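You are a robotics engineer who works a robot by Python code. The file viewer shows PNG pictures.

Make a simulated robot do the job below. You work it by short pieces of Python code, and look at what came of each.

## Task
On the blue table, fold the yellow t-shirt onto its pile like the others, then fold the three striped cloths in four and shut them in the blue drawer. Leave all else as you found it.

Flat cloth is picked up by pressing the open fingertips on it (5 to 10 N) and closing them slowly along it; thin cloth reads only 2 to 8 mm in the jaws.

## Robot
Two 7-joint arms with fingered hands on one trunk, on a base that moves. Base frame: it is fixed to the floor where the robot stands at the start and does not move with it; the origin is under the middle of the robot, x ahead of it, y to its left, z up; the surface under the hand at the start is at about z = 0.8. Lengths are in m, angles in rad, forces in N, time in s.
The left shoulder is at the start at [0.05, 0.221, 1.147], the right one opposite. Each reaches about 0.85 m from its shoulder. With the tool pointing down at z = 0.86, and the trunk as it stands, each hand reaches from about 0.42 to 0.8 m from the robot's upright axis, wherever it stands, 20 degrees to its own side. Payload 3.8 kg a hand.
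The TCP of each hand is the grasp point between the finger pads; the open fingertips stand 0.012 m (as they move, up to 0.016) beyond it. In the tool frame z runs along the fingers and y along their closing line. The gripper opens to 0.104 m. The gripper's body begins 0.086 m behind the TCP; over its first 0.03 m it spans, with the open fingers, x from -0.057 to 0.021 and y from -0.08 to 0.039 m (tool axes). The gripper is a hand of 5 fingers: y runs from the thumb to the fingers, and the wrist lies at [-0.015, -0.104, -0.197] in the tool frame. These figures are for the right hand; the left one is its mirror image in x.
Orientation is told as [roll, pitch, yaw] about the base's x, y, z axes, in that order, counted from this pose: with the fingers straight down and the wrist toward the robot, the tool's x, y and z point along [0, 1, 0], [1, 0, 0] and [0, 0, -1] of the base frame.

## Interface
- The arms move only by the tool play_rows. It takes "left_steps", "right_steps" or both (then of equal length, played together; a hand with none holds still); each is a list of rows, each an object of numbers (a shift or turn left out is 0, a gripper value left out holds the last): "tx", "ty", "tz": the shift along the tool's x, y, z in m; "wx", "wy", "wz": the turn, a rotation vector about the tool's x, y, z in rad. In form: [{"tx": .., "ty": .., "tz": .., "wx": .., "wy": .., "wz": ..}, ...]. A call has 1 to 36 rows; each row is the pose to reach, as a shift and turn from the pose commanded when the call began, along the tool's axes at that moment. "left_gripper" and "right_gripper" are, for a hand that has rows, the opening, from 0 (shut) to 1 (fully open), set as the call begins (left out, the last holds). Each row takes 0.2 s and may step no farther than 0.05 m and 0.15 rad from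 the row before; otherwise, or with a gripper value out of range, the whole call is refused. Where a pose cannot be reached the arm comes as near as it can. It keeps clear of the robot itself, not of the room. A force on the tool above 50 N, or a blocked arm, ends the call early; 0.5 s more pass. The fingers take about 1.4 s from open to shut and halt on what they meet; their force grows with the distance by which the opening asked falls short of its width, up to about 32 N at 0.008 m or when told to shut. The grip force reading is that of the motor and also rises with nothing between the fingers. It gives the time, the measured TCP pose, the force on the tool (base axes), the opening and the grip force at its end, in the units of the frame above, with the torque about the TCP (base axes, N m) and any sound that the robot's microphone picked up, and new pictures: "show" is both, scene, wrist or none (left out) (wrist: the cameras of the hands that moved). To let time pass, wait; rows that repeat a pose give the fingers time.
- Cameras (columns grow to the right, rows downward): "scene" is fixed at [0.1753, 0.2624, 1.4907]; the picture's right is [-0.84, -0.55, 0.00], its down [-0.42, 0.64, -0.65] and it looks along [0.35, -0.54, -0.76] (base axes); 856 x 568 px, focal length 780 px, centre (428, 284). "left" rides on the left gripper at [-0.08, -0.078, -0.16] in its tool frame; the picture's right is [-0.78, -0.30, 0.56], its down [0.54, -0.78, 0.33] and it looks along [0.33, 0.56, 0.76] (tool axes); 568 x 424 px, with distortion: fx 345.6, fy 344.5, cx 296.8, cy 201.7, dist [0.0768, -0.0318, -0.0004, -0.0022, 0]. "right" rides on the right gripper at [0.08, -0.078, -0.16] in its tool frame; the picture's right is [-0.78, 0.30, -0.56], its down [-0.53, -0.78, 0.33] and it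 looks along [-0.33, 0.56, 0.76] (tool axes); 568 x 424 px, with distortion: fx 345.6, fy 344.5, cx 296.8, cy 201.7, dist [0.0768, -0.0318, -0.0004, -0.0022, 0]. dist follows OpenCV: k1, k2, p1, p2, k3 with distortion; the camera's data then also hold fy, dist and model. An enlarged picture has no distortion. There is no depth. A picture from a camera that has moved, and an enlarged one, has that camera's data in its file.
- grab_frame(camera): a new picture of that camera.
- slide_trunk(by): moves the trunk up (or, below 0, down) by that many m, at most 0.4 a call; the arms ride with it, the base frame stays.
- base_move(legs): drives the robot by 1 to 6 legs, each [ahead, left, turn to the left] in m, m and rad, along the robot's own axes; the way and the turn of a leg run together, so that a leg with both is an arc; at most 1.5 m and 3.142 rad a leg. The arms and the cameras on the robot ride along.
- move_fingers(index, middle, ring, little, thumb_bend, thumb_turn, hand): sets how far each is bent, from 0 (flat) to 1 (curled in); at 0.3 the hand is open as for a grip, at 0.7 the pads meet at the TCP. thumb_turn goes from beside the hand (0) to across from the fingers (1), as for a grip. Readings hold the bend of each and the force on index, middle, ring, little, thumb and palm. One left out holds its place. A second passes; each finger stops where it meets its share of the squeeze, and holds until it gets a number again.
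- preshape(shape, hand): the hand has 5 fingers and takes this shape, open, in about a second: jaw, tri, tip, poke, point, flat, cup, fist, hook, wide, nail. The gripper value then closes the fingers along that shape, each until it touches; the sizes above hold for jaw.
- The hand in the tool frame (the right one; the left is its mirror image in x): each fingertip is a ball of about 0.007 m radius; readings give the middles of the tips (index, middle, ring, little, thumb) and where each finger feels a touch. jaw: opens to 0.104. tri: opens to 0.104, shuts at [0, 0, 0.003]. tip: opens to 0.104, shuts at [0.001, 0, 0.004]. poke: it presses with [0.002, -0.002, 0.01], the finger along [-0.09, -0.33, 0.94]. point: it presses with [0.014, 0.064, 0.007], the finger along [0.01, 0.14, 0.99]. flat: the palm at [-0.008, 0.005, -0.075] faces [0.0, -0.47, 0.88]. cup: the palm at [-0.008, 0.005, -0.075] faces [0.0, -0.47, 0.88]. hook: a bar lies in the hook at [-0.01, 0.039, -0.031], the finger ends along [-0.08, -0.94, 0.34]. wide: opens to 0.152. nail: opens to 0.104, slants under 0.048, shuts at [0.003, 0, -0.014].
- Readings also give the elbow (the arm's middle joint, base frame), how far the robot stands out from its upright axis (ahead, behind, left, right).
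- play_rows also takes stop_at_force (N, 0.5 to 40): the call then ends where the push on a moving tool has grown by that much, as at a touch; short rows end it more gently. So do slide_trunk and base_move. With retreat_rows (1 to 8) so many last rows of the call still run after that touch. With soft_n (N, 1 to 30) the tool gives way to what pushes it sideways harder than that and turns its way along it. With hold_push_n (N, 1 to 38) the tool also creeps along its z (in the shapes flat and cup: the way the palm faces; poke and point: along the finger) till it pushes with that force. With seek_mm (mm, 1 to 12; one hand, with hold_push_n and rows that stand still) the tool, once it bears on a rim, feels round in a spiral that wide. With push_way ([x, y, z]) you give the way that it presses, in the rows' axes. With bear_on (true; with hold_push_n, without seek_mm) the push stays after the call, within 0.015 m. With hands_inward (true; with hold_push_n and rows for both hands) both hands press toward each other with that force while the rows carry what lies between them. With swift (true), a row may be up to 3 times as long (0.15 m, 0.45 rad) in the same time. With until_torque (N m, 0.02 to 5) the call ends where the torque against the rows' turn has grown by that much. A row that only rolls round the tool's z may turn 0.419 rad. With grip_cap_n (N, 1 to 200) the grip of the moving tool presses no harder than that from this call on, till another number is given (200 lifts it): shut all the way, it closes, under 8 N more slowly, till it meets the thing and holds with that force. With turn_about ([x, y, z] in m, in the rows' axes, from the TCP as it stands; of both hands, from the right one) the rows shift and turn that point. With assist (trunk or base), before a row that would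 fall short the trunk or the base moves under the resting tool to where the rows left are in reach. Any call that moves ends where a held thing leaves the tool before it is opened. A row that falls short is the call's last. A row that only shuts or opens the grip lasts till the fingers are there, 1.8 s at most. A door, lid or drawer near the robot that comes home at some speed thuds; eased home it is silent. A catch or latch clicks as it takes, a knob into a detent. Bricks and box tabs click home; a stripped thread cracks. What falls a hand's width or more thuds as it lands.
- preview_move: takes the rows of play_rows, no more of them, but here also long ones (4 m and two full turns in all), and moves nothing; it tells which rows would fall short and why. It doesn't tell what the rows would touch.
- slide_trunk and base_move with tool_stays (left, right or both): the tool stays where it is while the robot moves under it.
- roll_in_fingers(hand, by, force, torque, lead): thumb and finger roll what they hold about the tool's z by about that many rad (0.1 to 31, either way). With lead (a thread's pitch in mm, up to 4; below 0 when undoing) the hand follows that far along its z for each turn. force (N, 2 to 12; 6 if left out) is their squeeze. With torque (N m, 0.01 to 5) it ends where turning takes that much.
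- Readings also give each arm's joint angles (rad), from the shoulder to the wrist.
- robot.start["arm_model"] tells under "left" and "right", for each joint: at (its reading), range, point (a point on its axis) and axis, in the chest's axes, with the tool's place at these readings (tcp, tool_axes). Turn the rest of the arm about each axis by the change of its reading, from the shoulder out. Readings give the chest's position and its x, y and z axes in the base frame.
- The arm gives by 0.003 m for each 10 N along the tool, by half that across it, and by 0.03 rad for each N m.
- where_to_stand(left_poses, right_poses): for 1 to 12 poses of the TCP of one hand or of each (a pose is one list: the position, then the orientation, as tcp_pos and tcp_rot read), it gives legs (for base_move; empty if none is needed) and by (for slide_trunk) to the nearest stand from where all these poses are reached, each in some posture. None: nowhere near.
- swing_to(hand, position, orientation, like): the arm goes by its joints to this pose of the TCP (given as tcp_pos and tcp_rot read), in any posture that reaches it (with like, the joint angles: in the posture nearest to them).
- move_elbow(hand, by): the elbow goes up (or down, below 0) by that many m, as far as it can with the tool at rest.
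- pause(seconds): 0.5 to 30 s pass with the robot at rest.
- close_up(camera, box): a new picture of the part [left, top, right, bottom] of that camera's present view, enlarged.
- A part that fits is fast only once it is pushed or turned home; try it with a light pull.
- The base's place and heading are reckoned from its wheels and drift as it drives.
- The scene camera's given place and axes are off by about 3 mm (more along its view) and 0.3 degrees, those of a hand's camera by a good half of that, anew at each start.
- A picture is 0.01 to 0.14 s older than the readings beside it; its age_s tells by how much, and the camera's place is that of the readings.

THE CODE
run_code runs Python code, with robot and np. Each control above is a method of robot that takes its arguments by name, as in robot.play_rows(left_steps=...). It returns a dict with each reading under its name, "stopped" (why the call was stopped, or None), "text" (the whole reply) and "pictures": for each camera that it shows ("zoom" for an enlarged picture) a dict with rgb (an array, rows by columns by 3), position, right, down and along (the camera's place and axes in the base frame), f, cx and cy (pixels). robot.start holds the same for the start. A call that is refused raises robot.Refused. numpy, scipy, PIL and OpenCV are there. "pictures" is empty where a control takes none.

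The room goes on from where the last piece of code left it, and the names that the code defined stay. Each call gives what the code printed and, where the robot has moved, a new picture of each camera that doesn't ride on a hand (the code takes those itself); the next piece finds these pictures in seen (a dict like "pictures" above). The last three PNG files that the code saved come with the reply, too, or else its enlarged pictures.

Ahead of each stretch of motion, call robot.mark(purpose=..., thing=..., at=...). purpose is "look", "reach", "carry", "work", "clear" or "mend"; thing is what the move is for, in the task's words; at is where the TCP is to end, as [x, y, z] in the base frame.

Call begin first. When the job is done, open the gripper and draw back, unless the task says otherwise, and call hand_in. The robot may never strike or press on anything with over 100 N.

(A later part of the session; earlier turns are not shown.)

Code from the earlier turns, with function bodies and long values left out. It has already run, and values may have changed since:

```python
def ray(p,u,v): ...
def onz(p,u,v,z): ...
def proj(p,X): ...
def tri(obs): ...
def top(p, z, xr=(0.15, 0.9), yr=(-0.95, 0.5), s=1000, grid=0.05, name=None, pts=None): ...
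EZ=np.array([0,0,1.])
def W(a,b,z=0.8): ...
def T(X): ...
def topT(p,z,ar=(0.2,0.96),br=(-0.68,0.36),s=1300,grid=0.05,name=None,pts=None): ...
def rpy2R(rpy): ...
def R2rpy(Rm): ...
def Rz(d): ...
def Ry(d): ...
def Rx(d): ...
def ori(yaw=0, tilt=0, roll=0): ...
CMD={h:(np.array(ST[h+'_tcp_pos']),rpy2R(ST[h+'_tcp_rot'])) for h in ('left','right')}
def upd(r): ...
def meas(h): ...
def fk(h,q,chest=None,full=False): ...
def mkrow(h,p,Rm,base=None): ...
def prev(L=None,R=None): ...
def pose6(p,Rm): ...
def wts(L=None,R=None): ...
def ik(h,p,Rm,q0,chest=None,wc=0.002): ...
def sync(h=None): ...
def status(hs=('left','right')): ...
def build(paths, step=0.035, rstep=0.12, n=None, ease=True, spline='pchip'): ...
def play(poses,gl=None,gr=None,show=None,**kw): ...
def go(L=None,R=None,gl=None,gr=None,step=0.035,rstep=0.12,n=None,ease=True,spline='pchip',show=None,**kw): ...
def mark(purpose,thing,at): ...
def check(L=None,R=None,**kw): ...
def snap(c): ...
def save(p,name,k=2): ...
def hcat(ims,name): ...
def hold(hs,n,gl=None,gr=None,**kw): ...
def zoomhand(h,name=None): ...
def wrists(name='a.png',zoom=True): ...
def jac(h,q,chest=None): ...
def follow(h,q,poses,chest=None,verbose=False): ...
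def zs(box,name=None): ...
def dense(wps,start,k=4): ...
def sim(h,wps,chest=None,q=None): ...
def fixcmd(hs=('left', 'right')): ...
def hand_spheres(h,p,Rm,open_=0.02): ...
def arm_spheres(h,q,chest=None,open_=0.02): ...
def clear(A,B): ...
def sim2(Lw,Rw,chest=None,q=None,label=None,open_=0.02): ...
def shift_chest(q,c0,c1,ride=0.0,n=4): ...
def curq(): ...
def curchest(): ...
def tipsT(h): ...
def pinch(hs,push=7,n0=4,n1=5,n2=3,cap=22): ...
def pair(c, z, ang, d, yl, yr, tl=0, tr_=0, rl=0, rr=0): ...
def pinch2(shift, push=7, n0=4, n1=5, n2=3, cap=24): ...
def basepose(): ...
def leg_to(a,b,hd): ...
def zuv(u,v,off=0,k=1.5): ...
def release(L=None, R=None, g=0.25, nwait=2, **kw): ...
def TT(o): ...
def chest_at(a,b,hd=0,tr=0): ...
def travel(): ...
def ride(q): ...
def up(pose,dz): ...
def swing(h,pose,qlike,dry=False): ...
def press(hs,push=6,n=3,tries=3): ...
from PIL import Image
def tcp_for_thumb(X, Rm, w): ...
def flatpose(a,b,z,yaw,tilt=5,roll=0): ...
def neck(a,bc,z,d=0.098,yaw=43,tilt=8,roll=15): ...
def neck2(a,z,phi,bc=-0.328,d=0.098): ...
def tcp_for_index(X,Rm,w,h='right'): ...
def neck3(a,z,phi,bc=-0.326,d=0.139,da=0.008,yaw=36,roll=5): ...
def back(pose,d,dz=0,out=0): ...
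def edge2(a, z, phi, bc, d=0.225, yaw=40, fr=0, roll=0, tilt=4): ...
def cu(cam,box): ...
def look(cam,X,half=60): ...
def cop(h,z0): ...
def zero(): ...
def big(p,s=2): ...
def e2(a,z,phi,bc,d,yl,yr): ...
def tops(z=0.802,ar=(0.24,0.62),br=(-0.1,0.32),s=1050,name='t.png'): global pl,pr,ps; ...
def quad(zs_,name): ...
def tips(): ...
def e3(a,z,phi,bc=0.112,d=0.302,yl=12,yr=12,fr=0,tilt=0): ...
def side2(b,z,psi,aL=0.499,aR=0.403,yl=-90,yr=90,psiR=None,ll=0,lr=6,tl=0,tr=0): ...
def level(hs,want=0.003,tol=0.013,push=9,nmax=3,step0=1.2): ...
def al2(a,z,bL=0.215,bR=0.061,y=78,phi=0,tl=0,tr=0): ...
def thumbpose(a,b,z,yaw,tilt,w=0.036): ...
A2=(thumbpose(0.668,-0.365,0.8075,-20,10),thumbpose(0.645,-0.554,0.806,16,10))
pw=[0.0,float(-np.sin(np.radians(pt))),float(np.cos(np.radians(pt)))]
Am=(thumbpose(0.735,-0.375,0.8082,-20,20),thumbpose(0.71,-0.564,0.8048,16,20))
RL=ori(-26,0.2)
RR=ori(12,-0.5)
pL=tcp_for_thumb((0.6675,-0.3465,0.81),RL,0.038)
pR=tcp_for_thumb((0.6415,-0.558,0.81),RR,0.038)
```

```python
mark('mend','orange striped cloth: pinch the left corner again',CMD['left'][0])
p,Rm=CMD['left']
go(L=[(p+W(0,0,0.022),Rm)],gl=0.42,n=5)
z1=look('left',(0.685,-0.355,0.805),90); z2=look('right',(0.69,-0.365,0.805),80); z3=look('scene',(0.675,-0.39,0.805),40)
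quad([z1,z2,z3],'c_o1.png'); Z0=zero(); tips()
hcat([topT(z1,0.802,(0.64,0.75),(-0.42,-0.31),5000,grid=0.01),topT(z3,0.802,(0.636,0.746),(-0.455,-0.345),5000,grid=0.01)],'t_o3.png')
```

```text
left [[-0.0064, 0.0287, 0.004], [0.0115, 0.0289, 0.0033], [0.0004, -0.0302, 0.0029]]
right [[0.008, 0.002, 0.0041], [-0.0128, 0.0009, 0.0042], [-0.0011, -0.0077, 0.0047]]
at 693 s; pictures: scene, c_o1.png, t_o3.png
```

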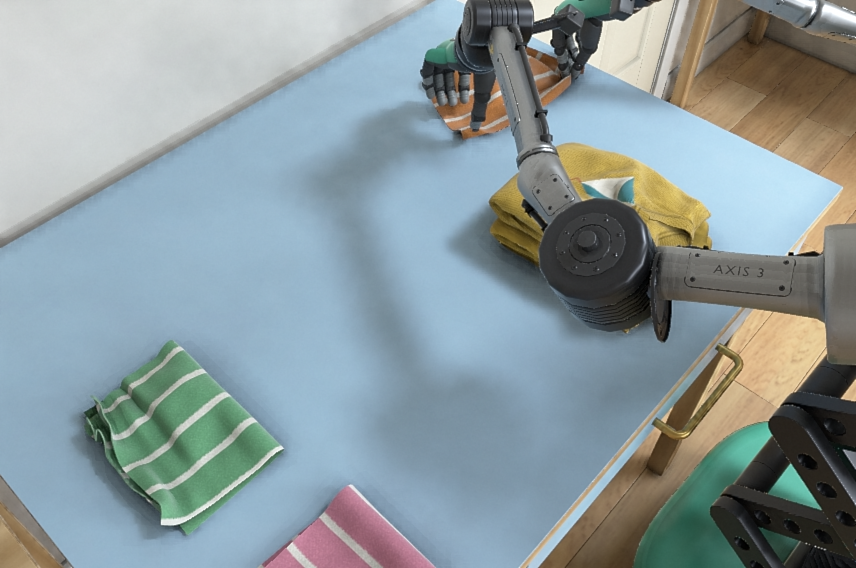

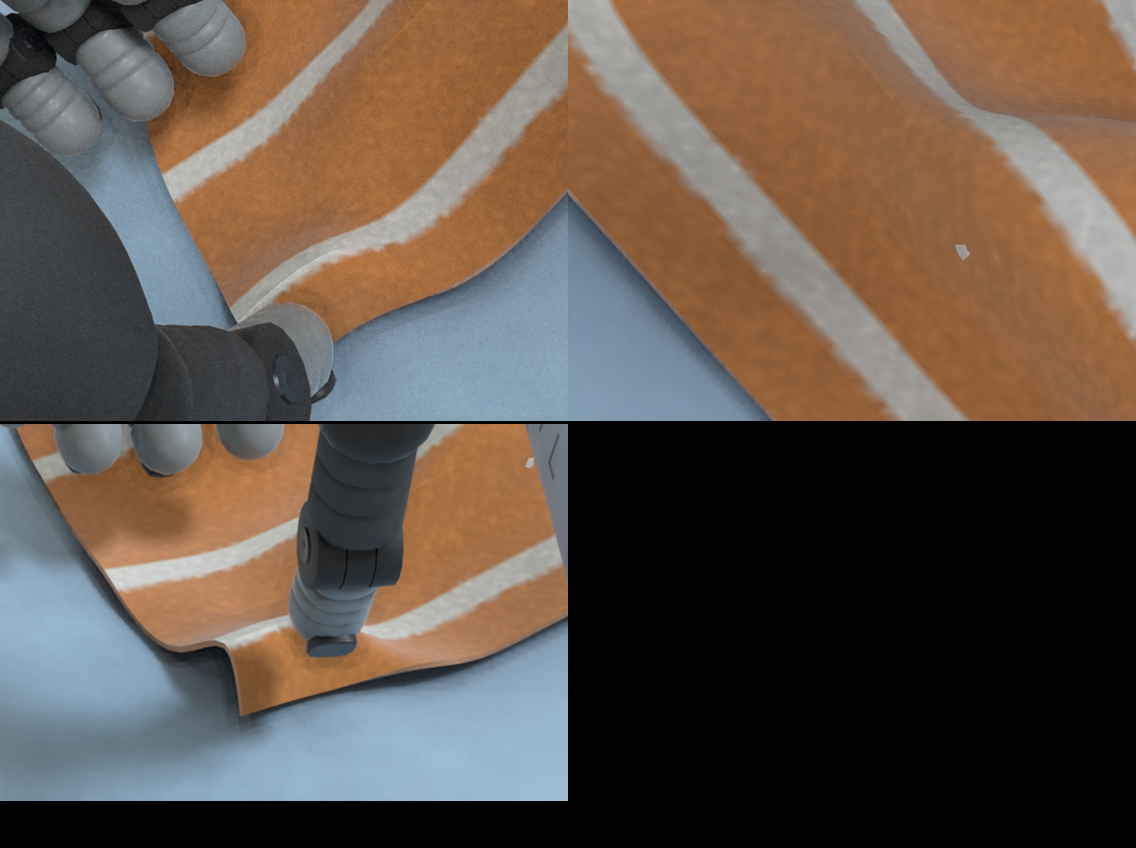

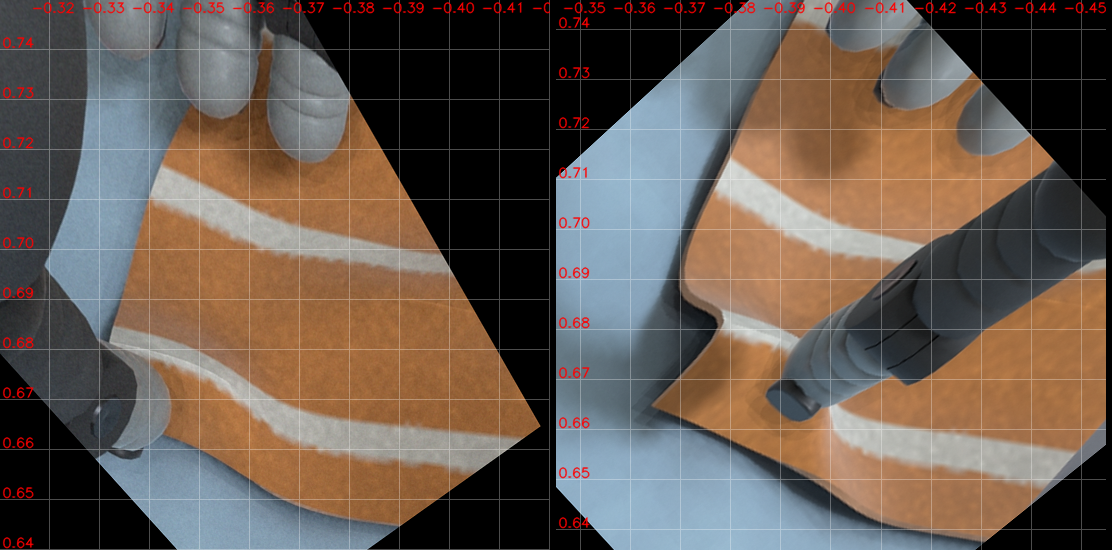

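```python
RL=ori(-22,0.6)
pL=tcp_for_thumb((0.6525,-0.3455,0.81),RL,0.044); pL[2]=0.8135
go(L=[(pL+EZ*0.012,RL),(pL,RL)],step=0.015)
hold(['left'],4,hold_push_n=9); ys=level(['left'],want=-0.004,tol=0.013,step0=0.7); status(['left'])
wrists('w_o6.png')
pinch2({'left':-0.006},push=9,n0=0,n1=6,cap=22); tips()
wrists('w_o7.png')
```

```text
left Fz 7.6 cop x,y 0.0055 -0.0277 touch [None, None, None, None, [-0.0044, -0.0335, 0.0113]] tips [[-0.0059, 0.0288, 0.0028], [0.0115, 0.0289, 0.0033], [0.0004, -0.0302, 0.0029]]
left Fz 7.1 cop x,y 0.0107 0.0213 touch [None, None, None, None, [-0.0045, -0.0338, 0.0118]] tips [[-0.0062, 0.0286, 0.0036], [0.0117, 0.0278, 0.0044], [0.0004, -0.0302, 0.0029]]
left Fz 9.5 cop x,y 0.0031 -0.0196 touch [None, None, None, None, [-0.0029, -0.0329, 0.0126]] tips [[-0.0052, 0.0293, 0.0045], [0.0116, 0.0286, 0.0041], [0.0015, -0.0299, 0.0024]]
left Fz 8.2 cop x,y -0.0055 -0.0096 touch [None, None, None, None, [-0.0032, -0.0331, 0.0119]] tips [[-0.0058, 0.0291, 0.0043], [0.0116, 0.0286, 0.0041], [0.0003, -0.03, 0.0029]]
left T [ 0.6807 -0.3575  0.8109] cmd [ 0.6807 -0.3575  0.8109] yaw/tilt/roll [-22.    0.4  -0.1] F [0.5 0.6 9.2] w 0.0433 gf 0.2 ff [0.0, 0.0, 0.0, 0.1, 3.9, 0.0] q [1.328, 0.44, -1.042, 1.244, 0.89, -1.089, 0.3]
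t 697.5 stopped None base [-0.0082 -0.4484] 0.38 chest [ 0.022  -0.4493  1.091 ] bow 12.4 [-0.167, 0.289]
  widths [0.0023]
left T [ 0.6753 -0.3556  0.8129] cmd [ 0.6753 -0.3556  0.8129] yaw/tilt/roll [-22.    0.5  -0.1] F [ 1.6 -0.4  8.9] w 0.0 gf 22.3 ff [0.0, 0.0, 0.0, 0.0, 0.1, 0.1] q [1.318, 0.463, -1.037, 1.286, 0.888, -1.098, 0.314]
t 700.1 stopped None base [-0.0082 -0.4484] 0.27 chest [ 0.0222 -0.4492  1.0909] bow 12.4 [-0.167, 0.289]
left [[-0.0059, 0.0031, 0.004], [0.0112, 0.0016, 0.0041], [0.0009, -0.0109, 0.0042]]
right [[0.008, 0.002, 0.0041], [-0.0128, 0.0009, 0.0042], [-0.0007, -0.0068, 0.004]]
at 700 s; pictures: scene, w_o6.png, w_o7.png
```

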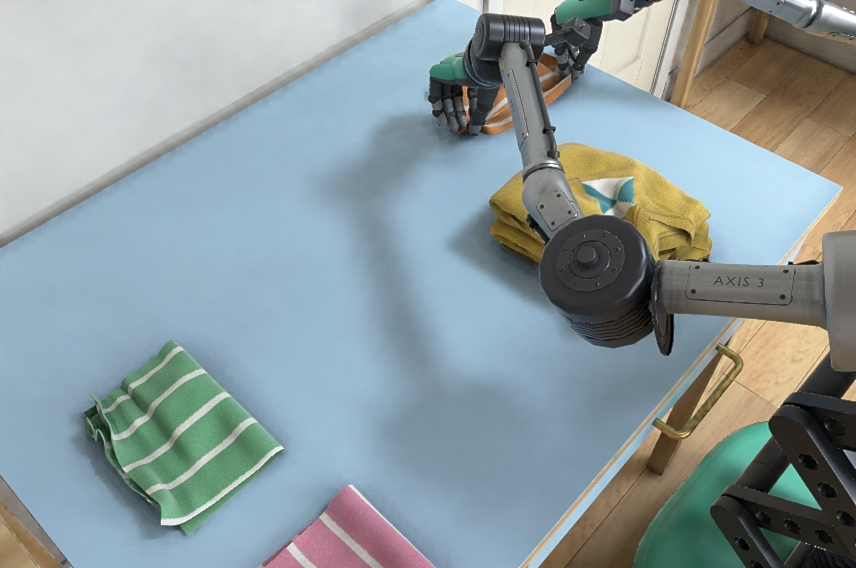

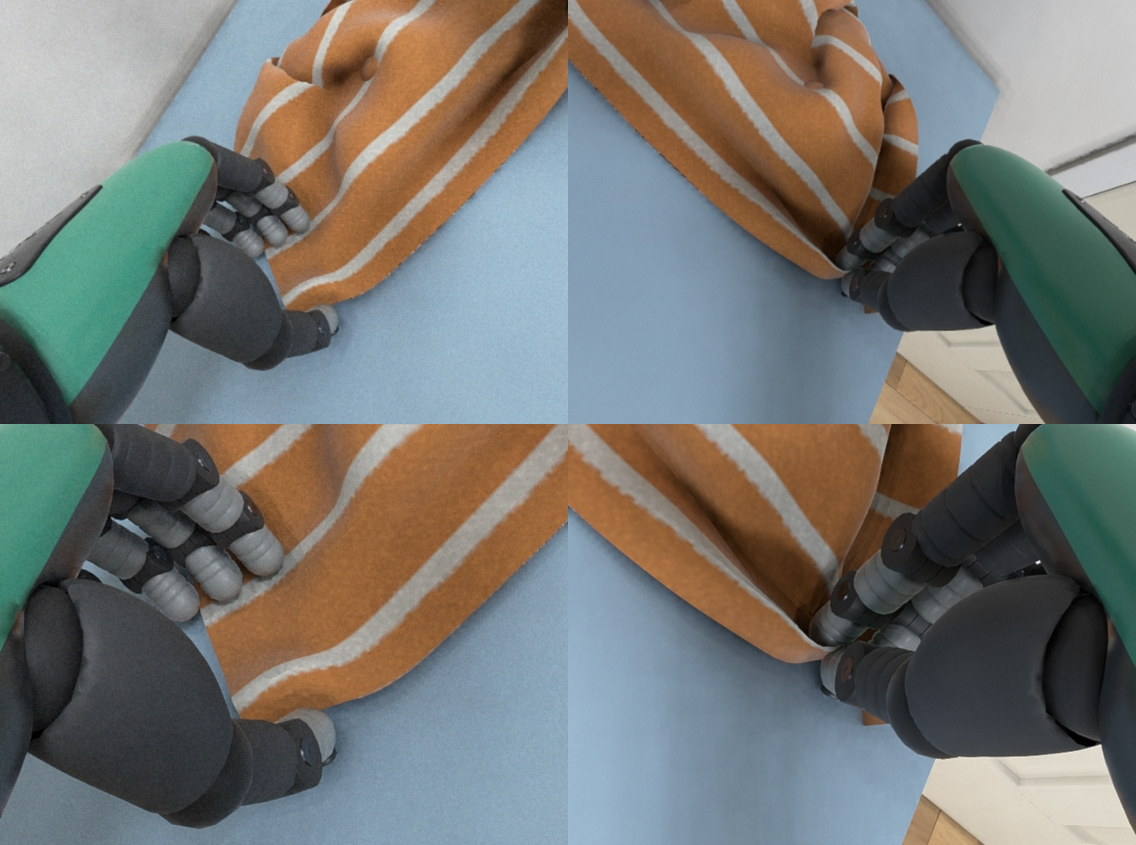

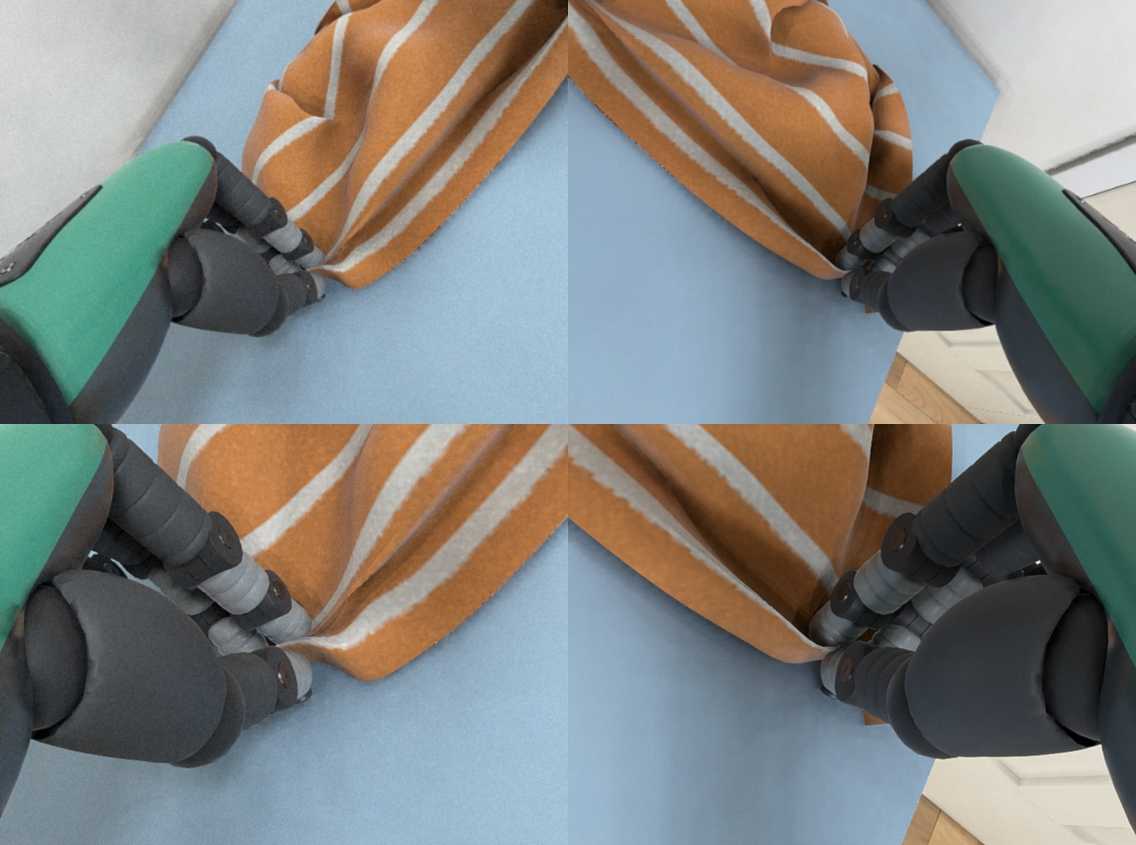

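```python
d=0.196
S=[e3(0.672,0.88,2,-0.454,d,18,15,fr=-4),e3(0.69,1.02,6,-0.452,d,17,17,fr=-2),e3(0.665,1.165,10,-0.45,d,17,17)]
sim2([s[0] for s in S],[s[1] for s in S],curchest(),curq(),'')
mark('work','orange striped cloth: hang it from two corners',S[-1][1][0])
go(L=[s[0] for s in S],R=[s[1] for s in S],step=0.026); status(); tips()
wrists('w_o8.png')
```

```text
l: err 0.000@0 marg 0.46 j6@2 elb [ 0.32 -0.12  1.  ] | r: err 0.000@2 marg 0.34 j6@2 elb [ 0.31 -0.76  0.95] |  clear (0.031, 11, 11) @ 0
left T [ 0.6678 -0.3534  1.1656] cmd [ 0.665 -0.352  1.165] yaw/tilt/roll [-17.3   8.8   2.9] F [ 0.9 -0.4  1.4] w 0.0 gf 21.9 ff [0.1, 0.1, 0.0, 0.0, 0.0, 0.1] q [1.925, 0.34, -0.897, 1.148, 0.998, -1.548, 0.325]
right T [ 0.6645 -0.5478  1.1651] cmd [ 0.665 -0.548  1.165] yaw/tilt/roll [17.1  9.5 -3. ] F [-0.9 -1.4  0.5] w 0.0 gf 22.1 ff [0.0, 0.0, 0.0, 0.0, 0.1, 0.0] q [1.78, 0.236, -0.604, 1.201, 0.726, -1.679, 0.239]
t 704.6 stopped None base [-0.0082 -0.4484] 0.38 chest [ 0.0244 -0.4494  1.0895] bow 12.6 [-0.167, 0.289]
left [[-0.0059, 0.0031, 0.004], [0.0112, 0.0016, 0.0041], [0.0009, -0.0109, 0.0042]]
right [[0.008, 0.002, 0.0041], [-0.0128, 0.0009, 0.0042], [-0.0026, -0.0074, 0.0047]]
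at 705 s; pictures: scene, w_o8.png
```

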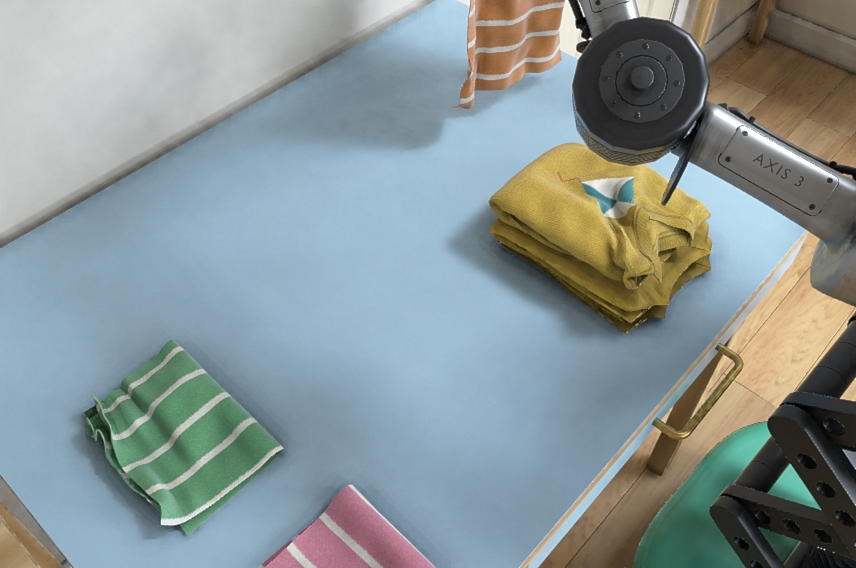

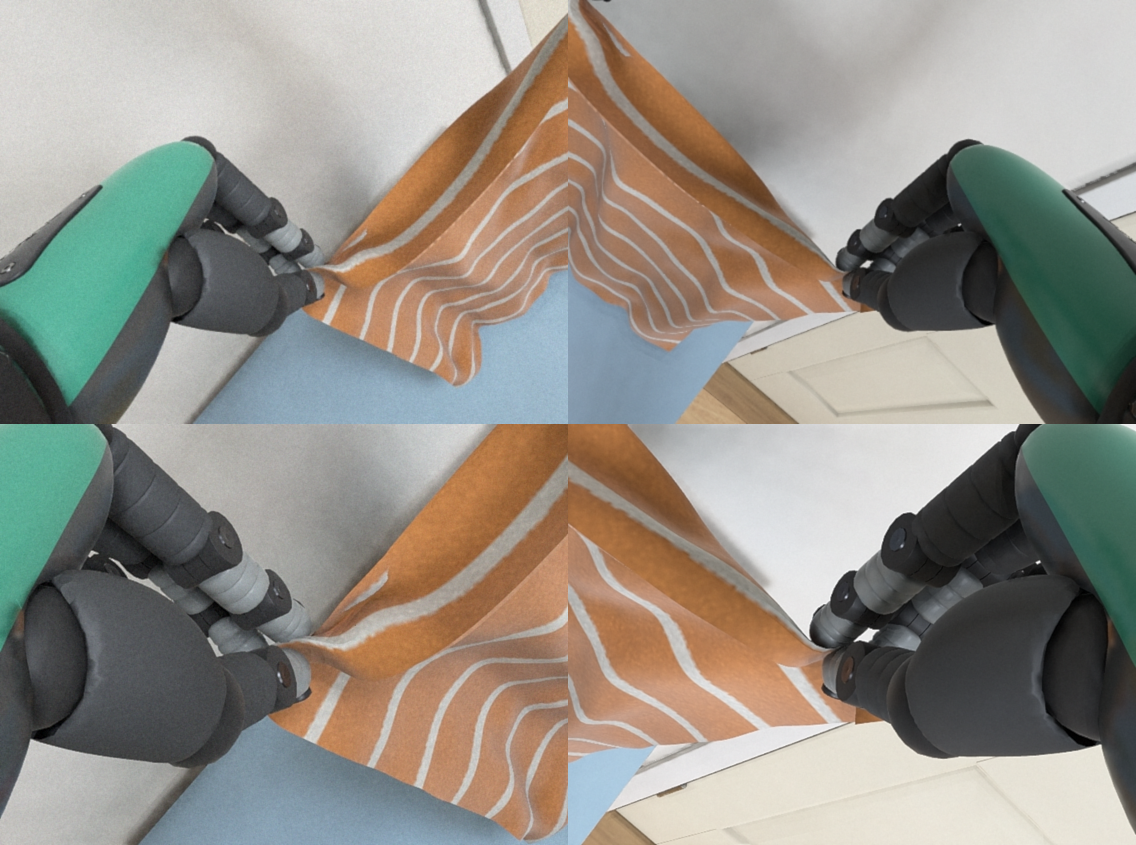

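```python
mark('carry','orange striped cloth to the folding place',W(0.665,-0.12,1.165))
upd(robot.base_move(legs=[leg_to(0.0,-0.02,0)])); sync(); status()
wrists('w_o9.png',zoom=False)
ps=snap('scene')
for h in ('left','right'): print(h,proj(ps,meas(h)[0]))
pl,pr=snap('left'),snap('right')
hcat([topT(p_,0.802,(0.4,1.0),(-0.35,0.35),640) for p_ in (pl,pr,ps)],'t_o4.png')
```

```text
left T [0.676  0.0731 1.1645] cmd [0.676  0.0731 1.1645] yaw/tilt/roll [-17.1   8.8   2.8] F [0.8 0.1 0.8] w 0.0 gf 21.7 ff [0.0, 0.1, 0.0, 0.1, 0.0, 0.0] q [1.925, 0.34, -0.897, 1.148, 0.998, -1.548, 0.325]
right T [ 0.6736 -0.1217  1.1648] cmd [ 0.6736 -0.1217  1.1648] yaw/tilt/roll [17.2  9.5 -3. ] F [-1.1 -1.1  0.3] w 0.0 gf 22.1 ff [0.1, 0.0, 0.1, 0.1, 0.1, 0.0] q [1.78, 0.236, -0.604, 1.201, 0.726, -1.679, 0.239]
t 708.6 stopped None base [-0.0034 -0.0256] 0.33 chest [ 0.0329 -0.0256  1.0898] bow 12.7 [-0.166, 0.29]
left [88.8874 30.0302]
right [287.4295 -59.8567]
at 710 s; pictures: scene, w_o9.png, t_o4.png
```

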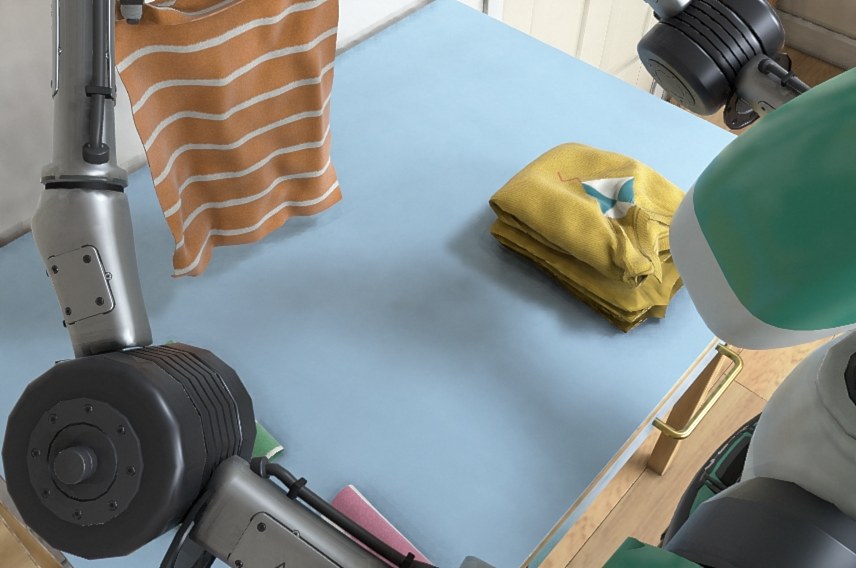

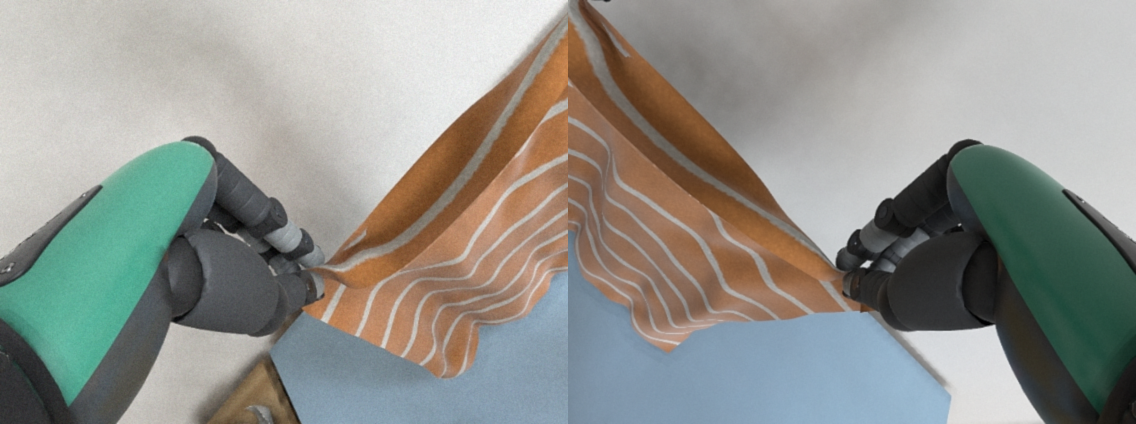

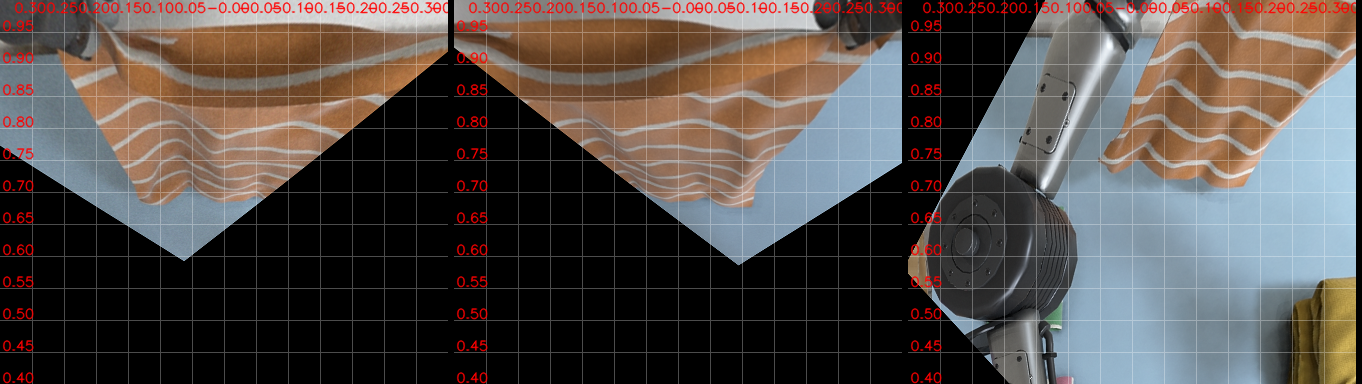

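```python
bc,d=-0.018,0.201
S=[e3(0.675,1.125,5,-0.022,d,17,17),e3(0.64,1.085,3,bc,d,17,17),e3(0.56,1.005,2,bc,d,17,17),e3(0.445,0.90,-2,bc,d,18,18)]
sim2([s[0] for s in S],[s[1] for s in S],curchest(),curq(),'')
mark('work','orange striped cloth: lay its lower half flat',S[-1][1][0])
go(L=[s[0] for s in S],R=[s[1] for s in S],step=0.02); status(); tips()
wrists('w_o10.png',zoom=False); tops(name='t_o5.png',ar=(0.40,0.72),br=(-0.19,0.15),s=1300)
```

```text
l: err 0.000@1 marg 0.16 j4@3 elb [0.24 0.42 0.99] | r: err 0.000@1 marg 0.17 j4@3 elb [ 0.24 -0.4   0.9 ] |  clear (0.038, 11, 11) @ 0
left T [0.4459 0.0817 0.8999] cmd [0.445  0.0825 0.9   ] yaw/tilt/roll [-18.   -1.9  -0.6] F [ 0.8 -0.9  0.9] w 0.0 gf 22.1 ff [0.0, 0.0, 0.0, 0.0, 0.0, 0.1] q [1.225, 0.932, -0.927, 2.347, 0.962, -1.534, 0.892]
right T [ 0.4452 -0.1198  0.8999] cmd [ 0.445  -0.1185  0.9   ] yaw/tilt/roll [17.9 -1.8  0.7] F [-1.4 -0.1 -0.3] w 0.0 gf 22.2 ff [0.0, 0.0, 0.1, 0.0, 0.0, 0.0] q [0.923, 0.675, -0.63, 2.349, 0.761, -1.775, 0.742]
t 714.8 stopped None base [-0.0033 -0.0259] 0.21 chest [ 0.0325 -0.0265  1.0896] bow 12.6 [-0.166, 0.29]
left [[-0.0059, 0.0031, 0.004], [0.0112, 0.0016, 0.0041], [0.0009, -0.0109, 0.0042]]
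right [[0.008, 0.002, 0.0041], [-0.0123, 0.0016, 0.0044], [-0.0026, -0.0074, 0.0047]]
at 715 s; pictures: scene, w_o10.png, t_o5.png
```

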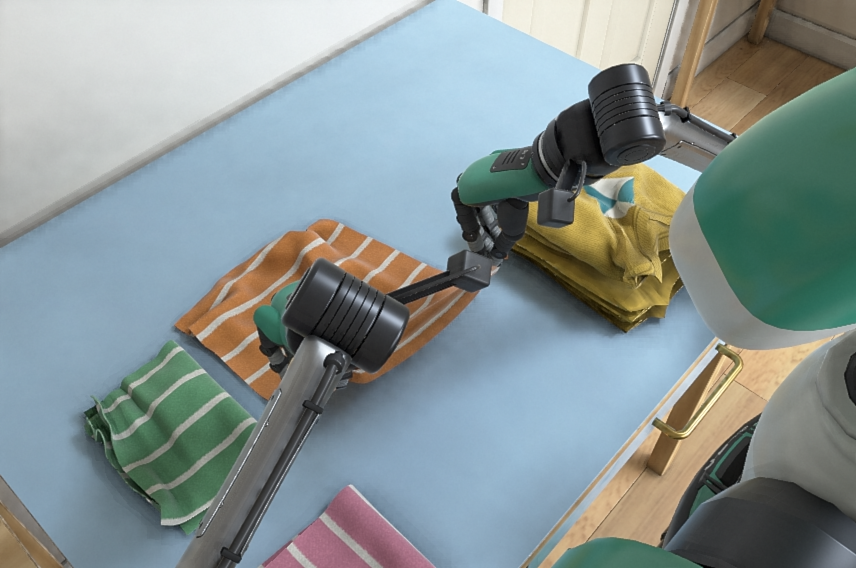

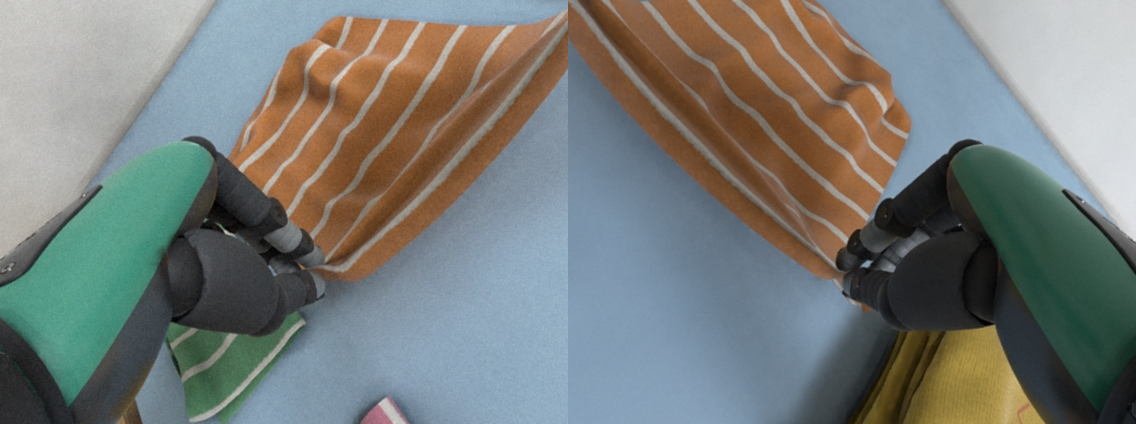

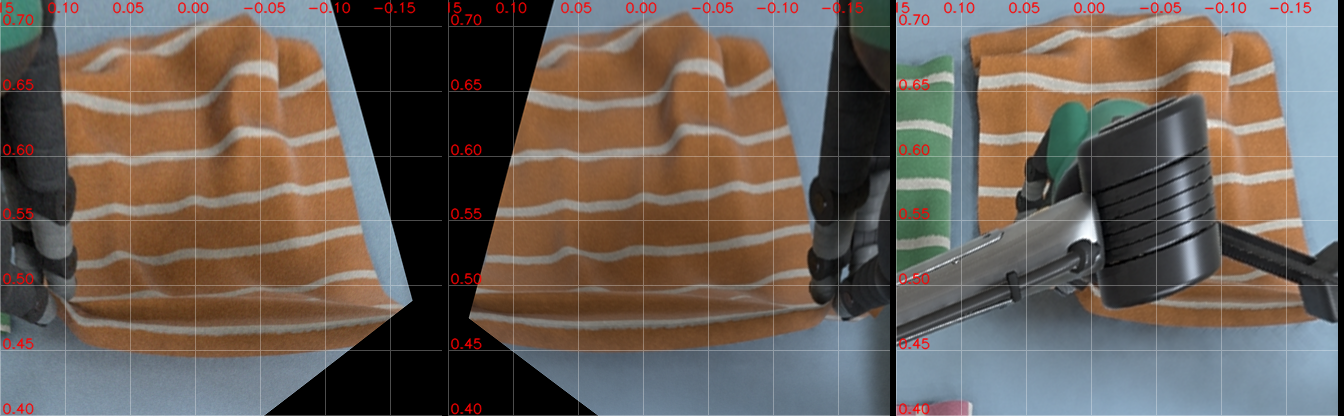

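```python
z1=cu('scene',[255,195,385,281]); z2=cu('left',[235,0,405,127]); z3=cu('right',[230,20,400,147]); z4=cu('scene',[165,235,295,345])
quad([z1,z2,z3,z4],'c_o2.png')
```

```text
at 715 s; pictures: c_o2.png
```

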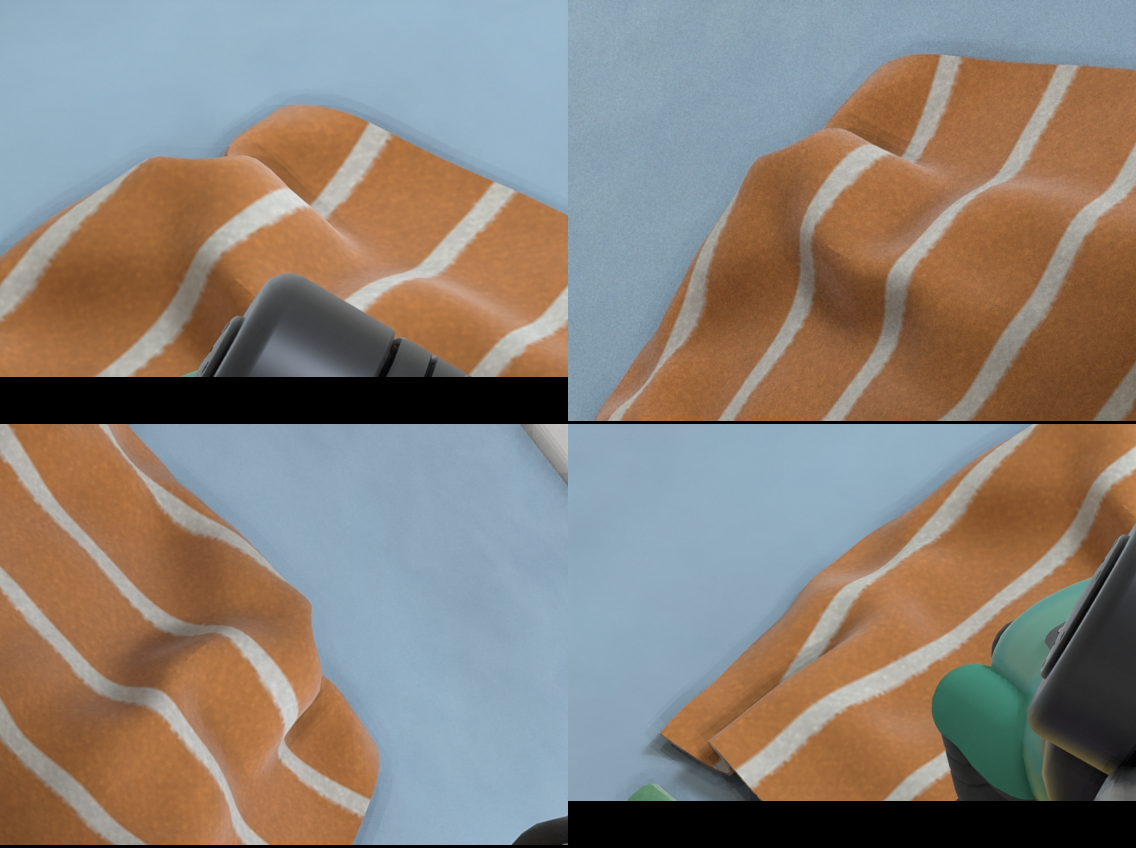

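```python
mark('work','orange striped cloth: drag it flat',W(0.36,-0.12,0.9))
upd(robot.base_move(legs=[leg_to(-0.085,-0.026,0)])); sync(); status(); tips()
wrists('w_o11.png',zoom=False); tops(name='t_o6.png',ar=(0.34,0.70),br=(-0.19,0.15),s=1300)
```

```text
left T [0.3648 0.0812 0.8996] cmd [0.3648 0.0812 0.8996] yaw/tilt/roll [-18.   -1.9  -0.6] F [ 0.5 -0.8  1.2] w 0.0 gf 21.7 ff [0.0, 0.1, 0.0, 0.1, 0.0, 0.1] q [1.227, 0.934, -0.927, 2.347, 0.962, -1.536, 0.892]
right T [ 0.3633 -0.12    0.8995] cmd [ 0.3633 -0.12    0.8995] yaw/tilt/roll [18.  -1.9  0.8] F [-1.5 -0.8 -0.3] w 0.0 gf 22.3 ff [0.0, 0.1, 0.0, 0.1, 0.0, 0.0] q [0.923, 0.674, -0.63, 2.351, 0.759, -1.777, 0.744]
t 716.5 stopped None base [-0.0801 -0.0239] 0.5 chest [-0.0482 -0.027   1.0895] bow 12.7 [-0.166, 0.29]
left [[-0.0059, 0.0031, 0.004], [0.0112, 0.0016, 0.0041], [0.0009, -0.0109, 0.0042]]
right [[0.008, 0.002, 0.0041], [-0.0123, 0.0016, 0.0044], [-0.0026, -0.0074, 0.0047]]
at 716 s; pictures: scene, w_o11.png, t_o6.png
```

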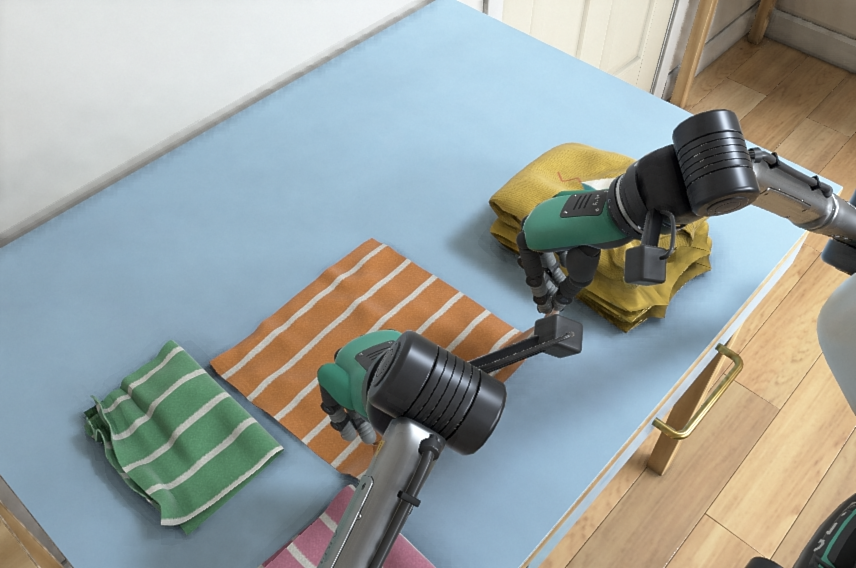

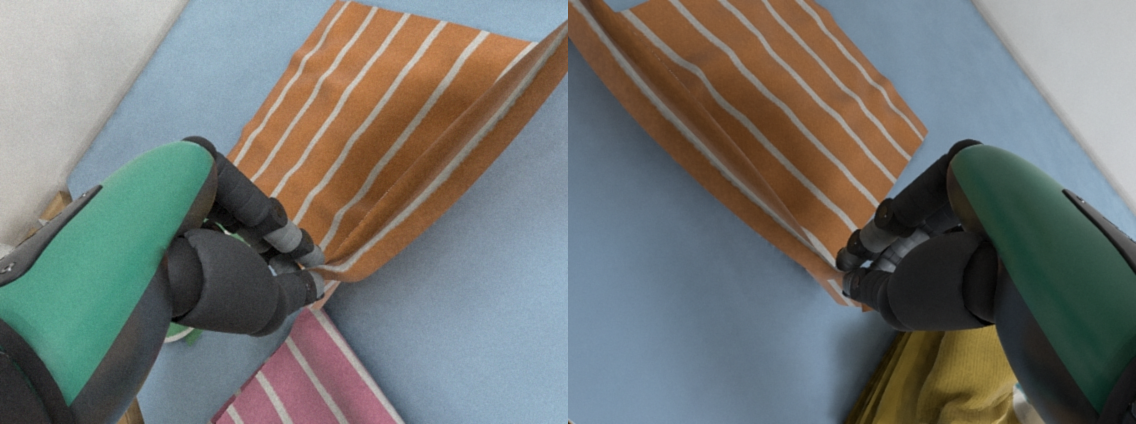

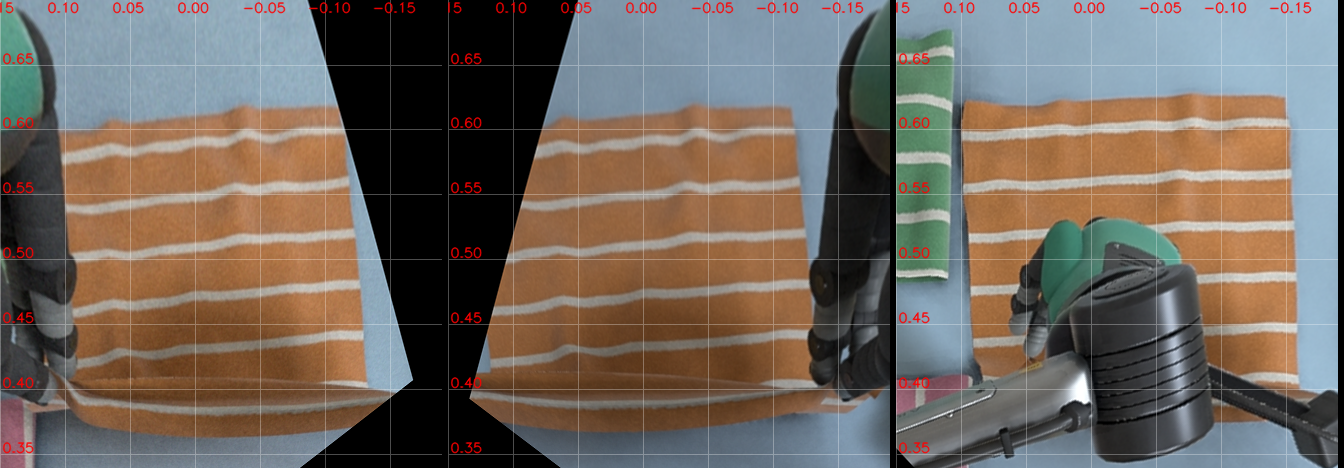

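```python
status()
```

```text
left T [0.3648 0.0812 0.8996] cmd [0.3648 0.0812 0.8996] yaw/tilt/roll [-18.   -1.9  -0.6] F [ 0.5 -0.8  1.2] w 0.0 gf 21.7 ff [0.0, 0.1, 0.0, 0.1, 0.0, 0.1] q [1.227, 0.934, -0.927, 2.347, 0.962, -1.536, 0.892]
right T [ 0.3633 -0.12    0.8995] cmd [ 0.3633 -0.12    0.8995] yaw/tilt/roll [18.  -1.9  0.8] F [-1.5 -0.8 -0.3] w 0.0 gf 22.3 ff [0.0, 0.1, 0.0, 0.1, 0.0, 0.0] q [0.923, 0.674, -0.63, 2.351, 0.759, -1.777, 0.744]
t 716.5 stopped None base [-0.0801 -0.0239] 0.5 chest [-0.0482 -0.027   1.0895] bow 12.7 [-0.166, 0.29]
at 716 s; pictures: none, as the robot has not moved
```

```python
tips()
wrists('a.png'); tops(0.802,(0.25,0.70),(-0.22,0.32),900,'t.png')
Image.fromarray(snap('scene')['rgb']).save('s.png')
```

```text
left [[-0.0059, 0.0031, 0.004], [0.0112, 0.0016, 0.0041], [0.0009, -0.0109, 0.0042]]
right [[0.008, 0.002, 0.0041], [-0.0123, 0.0016, 0.0044], [-0.0026, -0.0074, 0.0047]]
at 716 s; pictures: a.png, t.png, s.png
```

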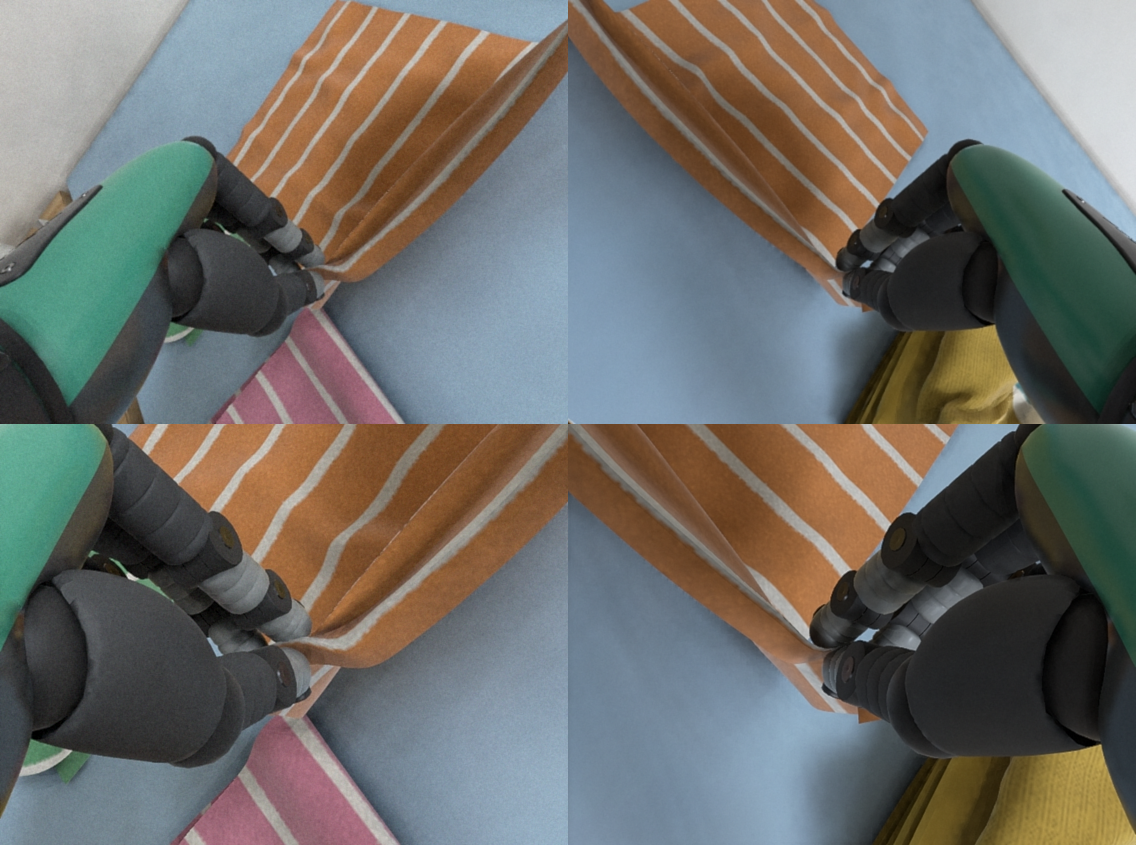

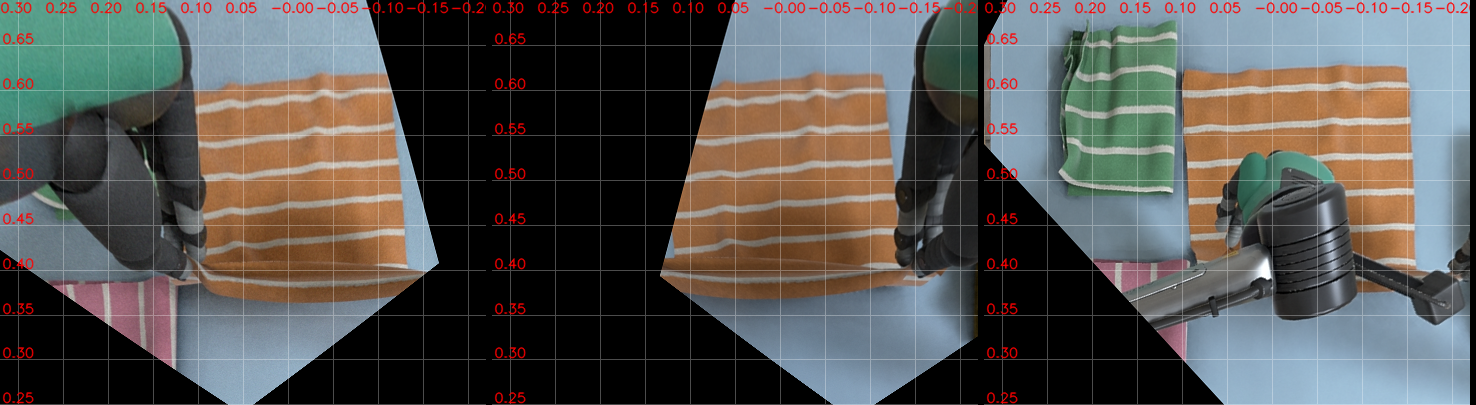

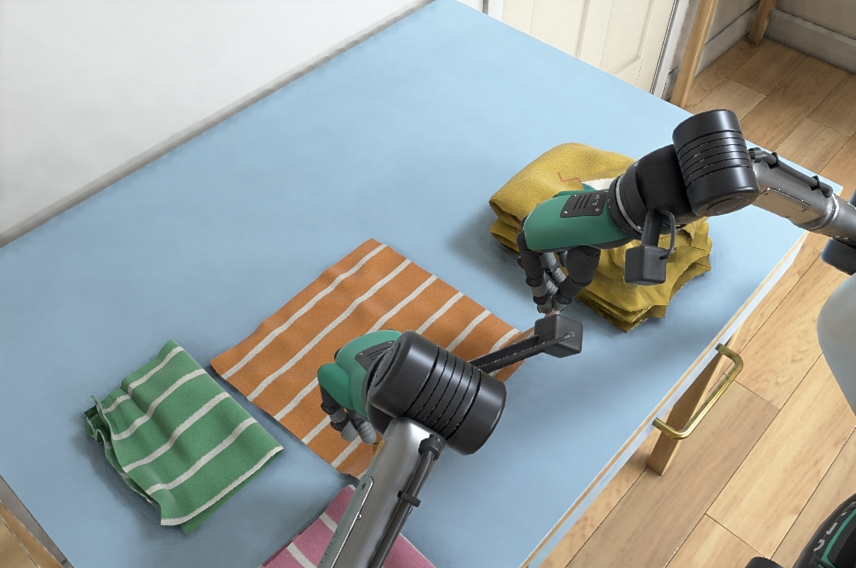

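```python
wp=[e3(0.41,0.908,0,-0.014,0.2,18,18,1.5),e3(0.47,0.903,4,-0.006,0.2,18,18,3),e3(0.525,0.870,8,0.0,0.2,18,18,4),e3(0.552,0.842,10,0.003,0.2,18,18,4.5)]
Lw=[w[0] for w in wp]; Rw=[w[1] for w in wp]
sim2(Lw,Rw)
mark('work','orange striped cloth',Rw[-1][0])
go(L=Lw,R=Rw,step=0.028)
status(); tips()
wrists('a.png'); tops(0.804,(0.35,0.70),(-0.20,0.20),1200,'t.png')
```

```text
l: err 0.000@2 marg 0.29 j4@0 elb [0.19 0.38 0.97] | r: err 0.000@2 marg 0.30 j6@0 elb [ 0.2  -0.36  0.91] |  clear (0.04, 11, 11) @ 0
left T [0.5439 0.103  0.8426] cmd [0.5442 0.1027 0.842 ] yaw/tilt/roll [-13.9   9.2   3.1] F [ 0.8 -0.5  0.7] w 0.0 gf 22.3 ff [0.0, 0.0, 0.0, 0.0, 0.1, 0.0] q [1.208, 0.744, -1.03, 1.798, 0.644, -1.159, 0.696]
right T [ 0.5591 -0.0966  0.8428] cmd [ 0.5598 -0.0967  0.842 ] yaw/tilt/roll [22.8  9.6 -3.2] F [-0.7 -0.7  0.6] w 0.0 gf 21.9 ff [0.0, 0.0, 0.1, 0.0, 0.0, 0.0] q [1.038, 0.468, -0.763, 1.681, 0.548, -1.225, 0.386]
t 718.9 stopped None base [-0.0799 -0.0239] 0.5 chest [-0.0492 -0.0268  1.09  ] bow 12.6 [-0.166, 0.29]
left [[-0.0059, 0.0031, 0.004], [0.0112, 0.0016, 0.0041], [0.0009, -0.0109, 0.0042]]
right [[0.008, 0.002, 0.0041], [-0.0123, 0.0016, 0.0044], [-0.0026, -0.0074, 0.0047]]
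at 719 s; pictures: scene, a.png, t.png
```

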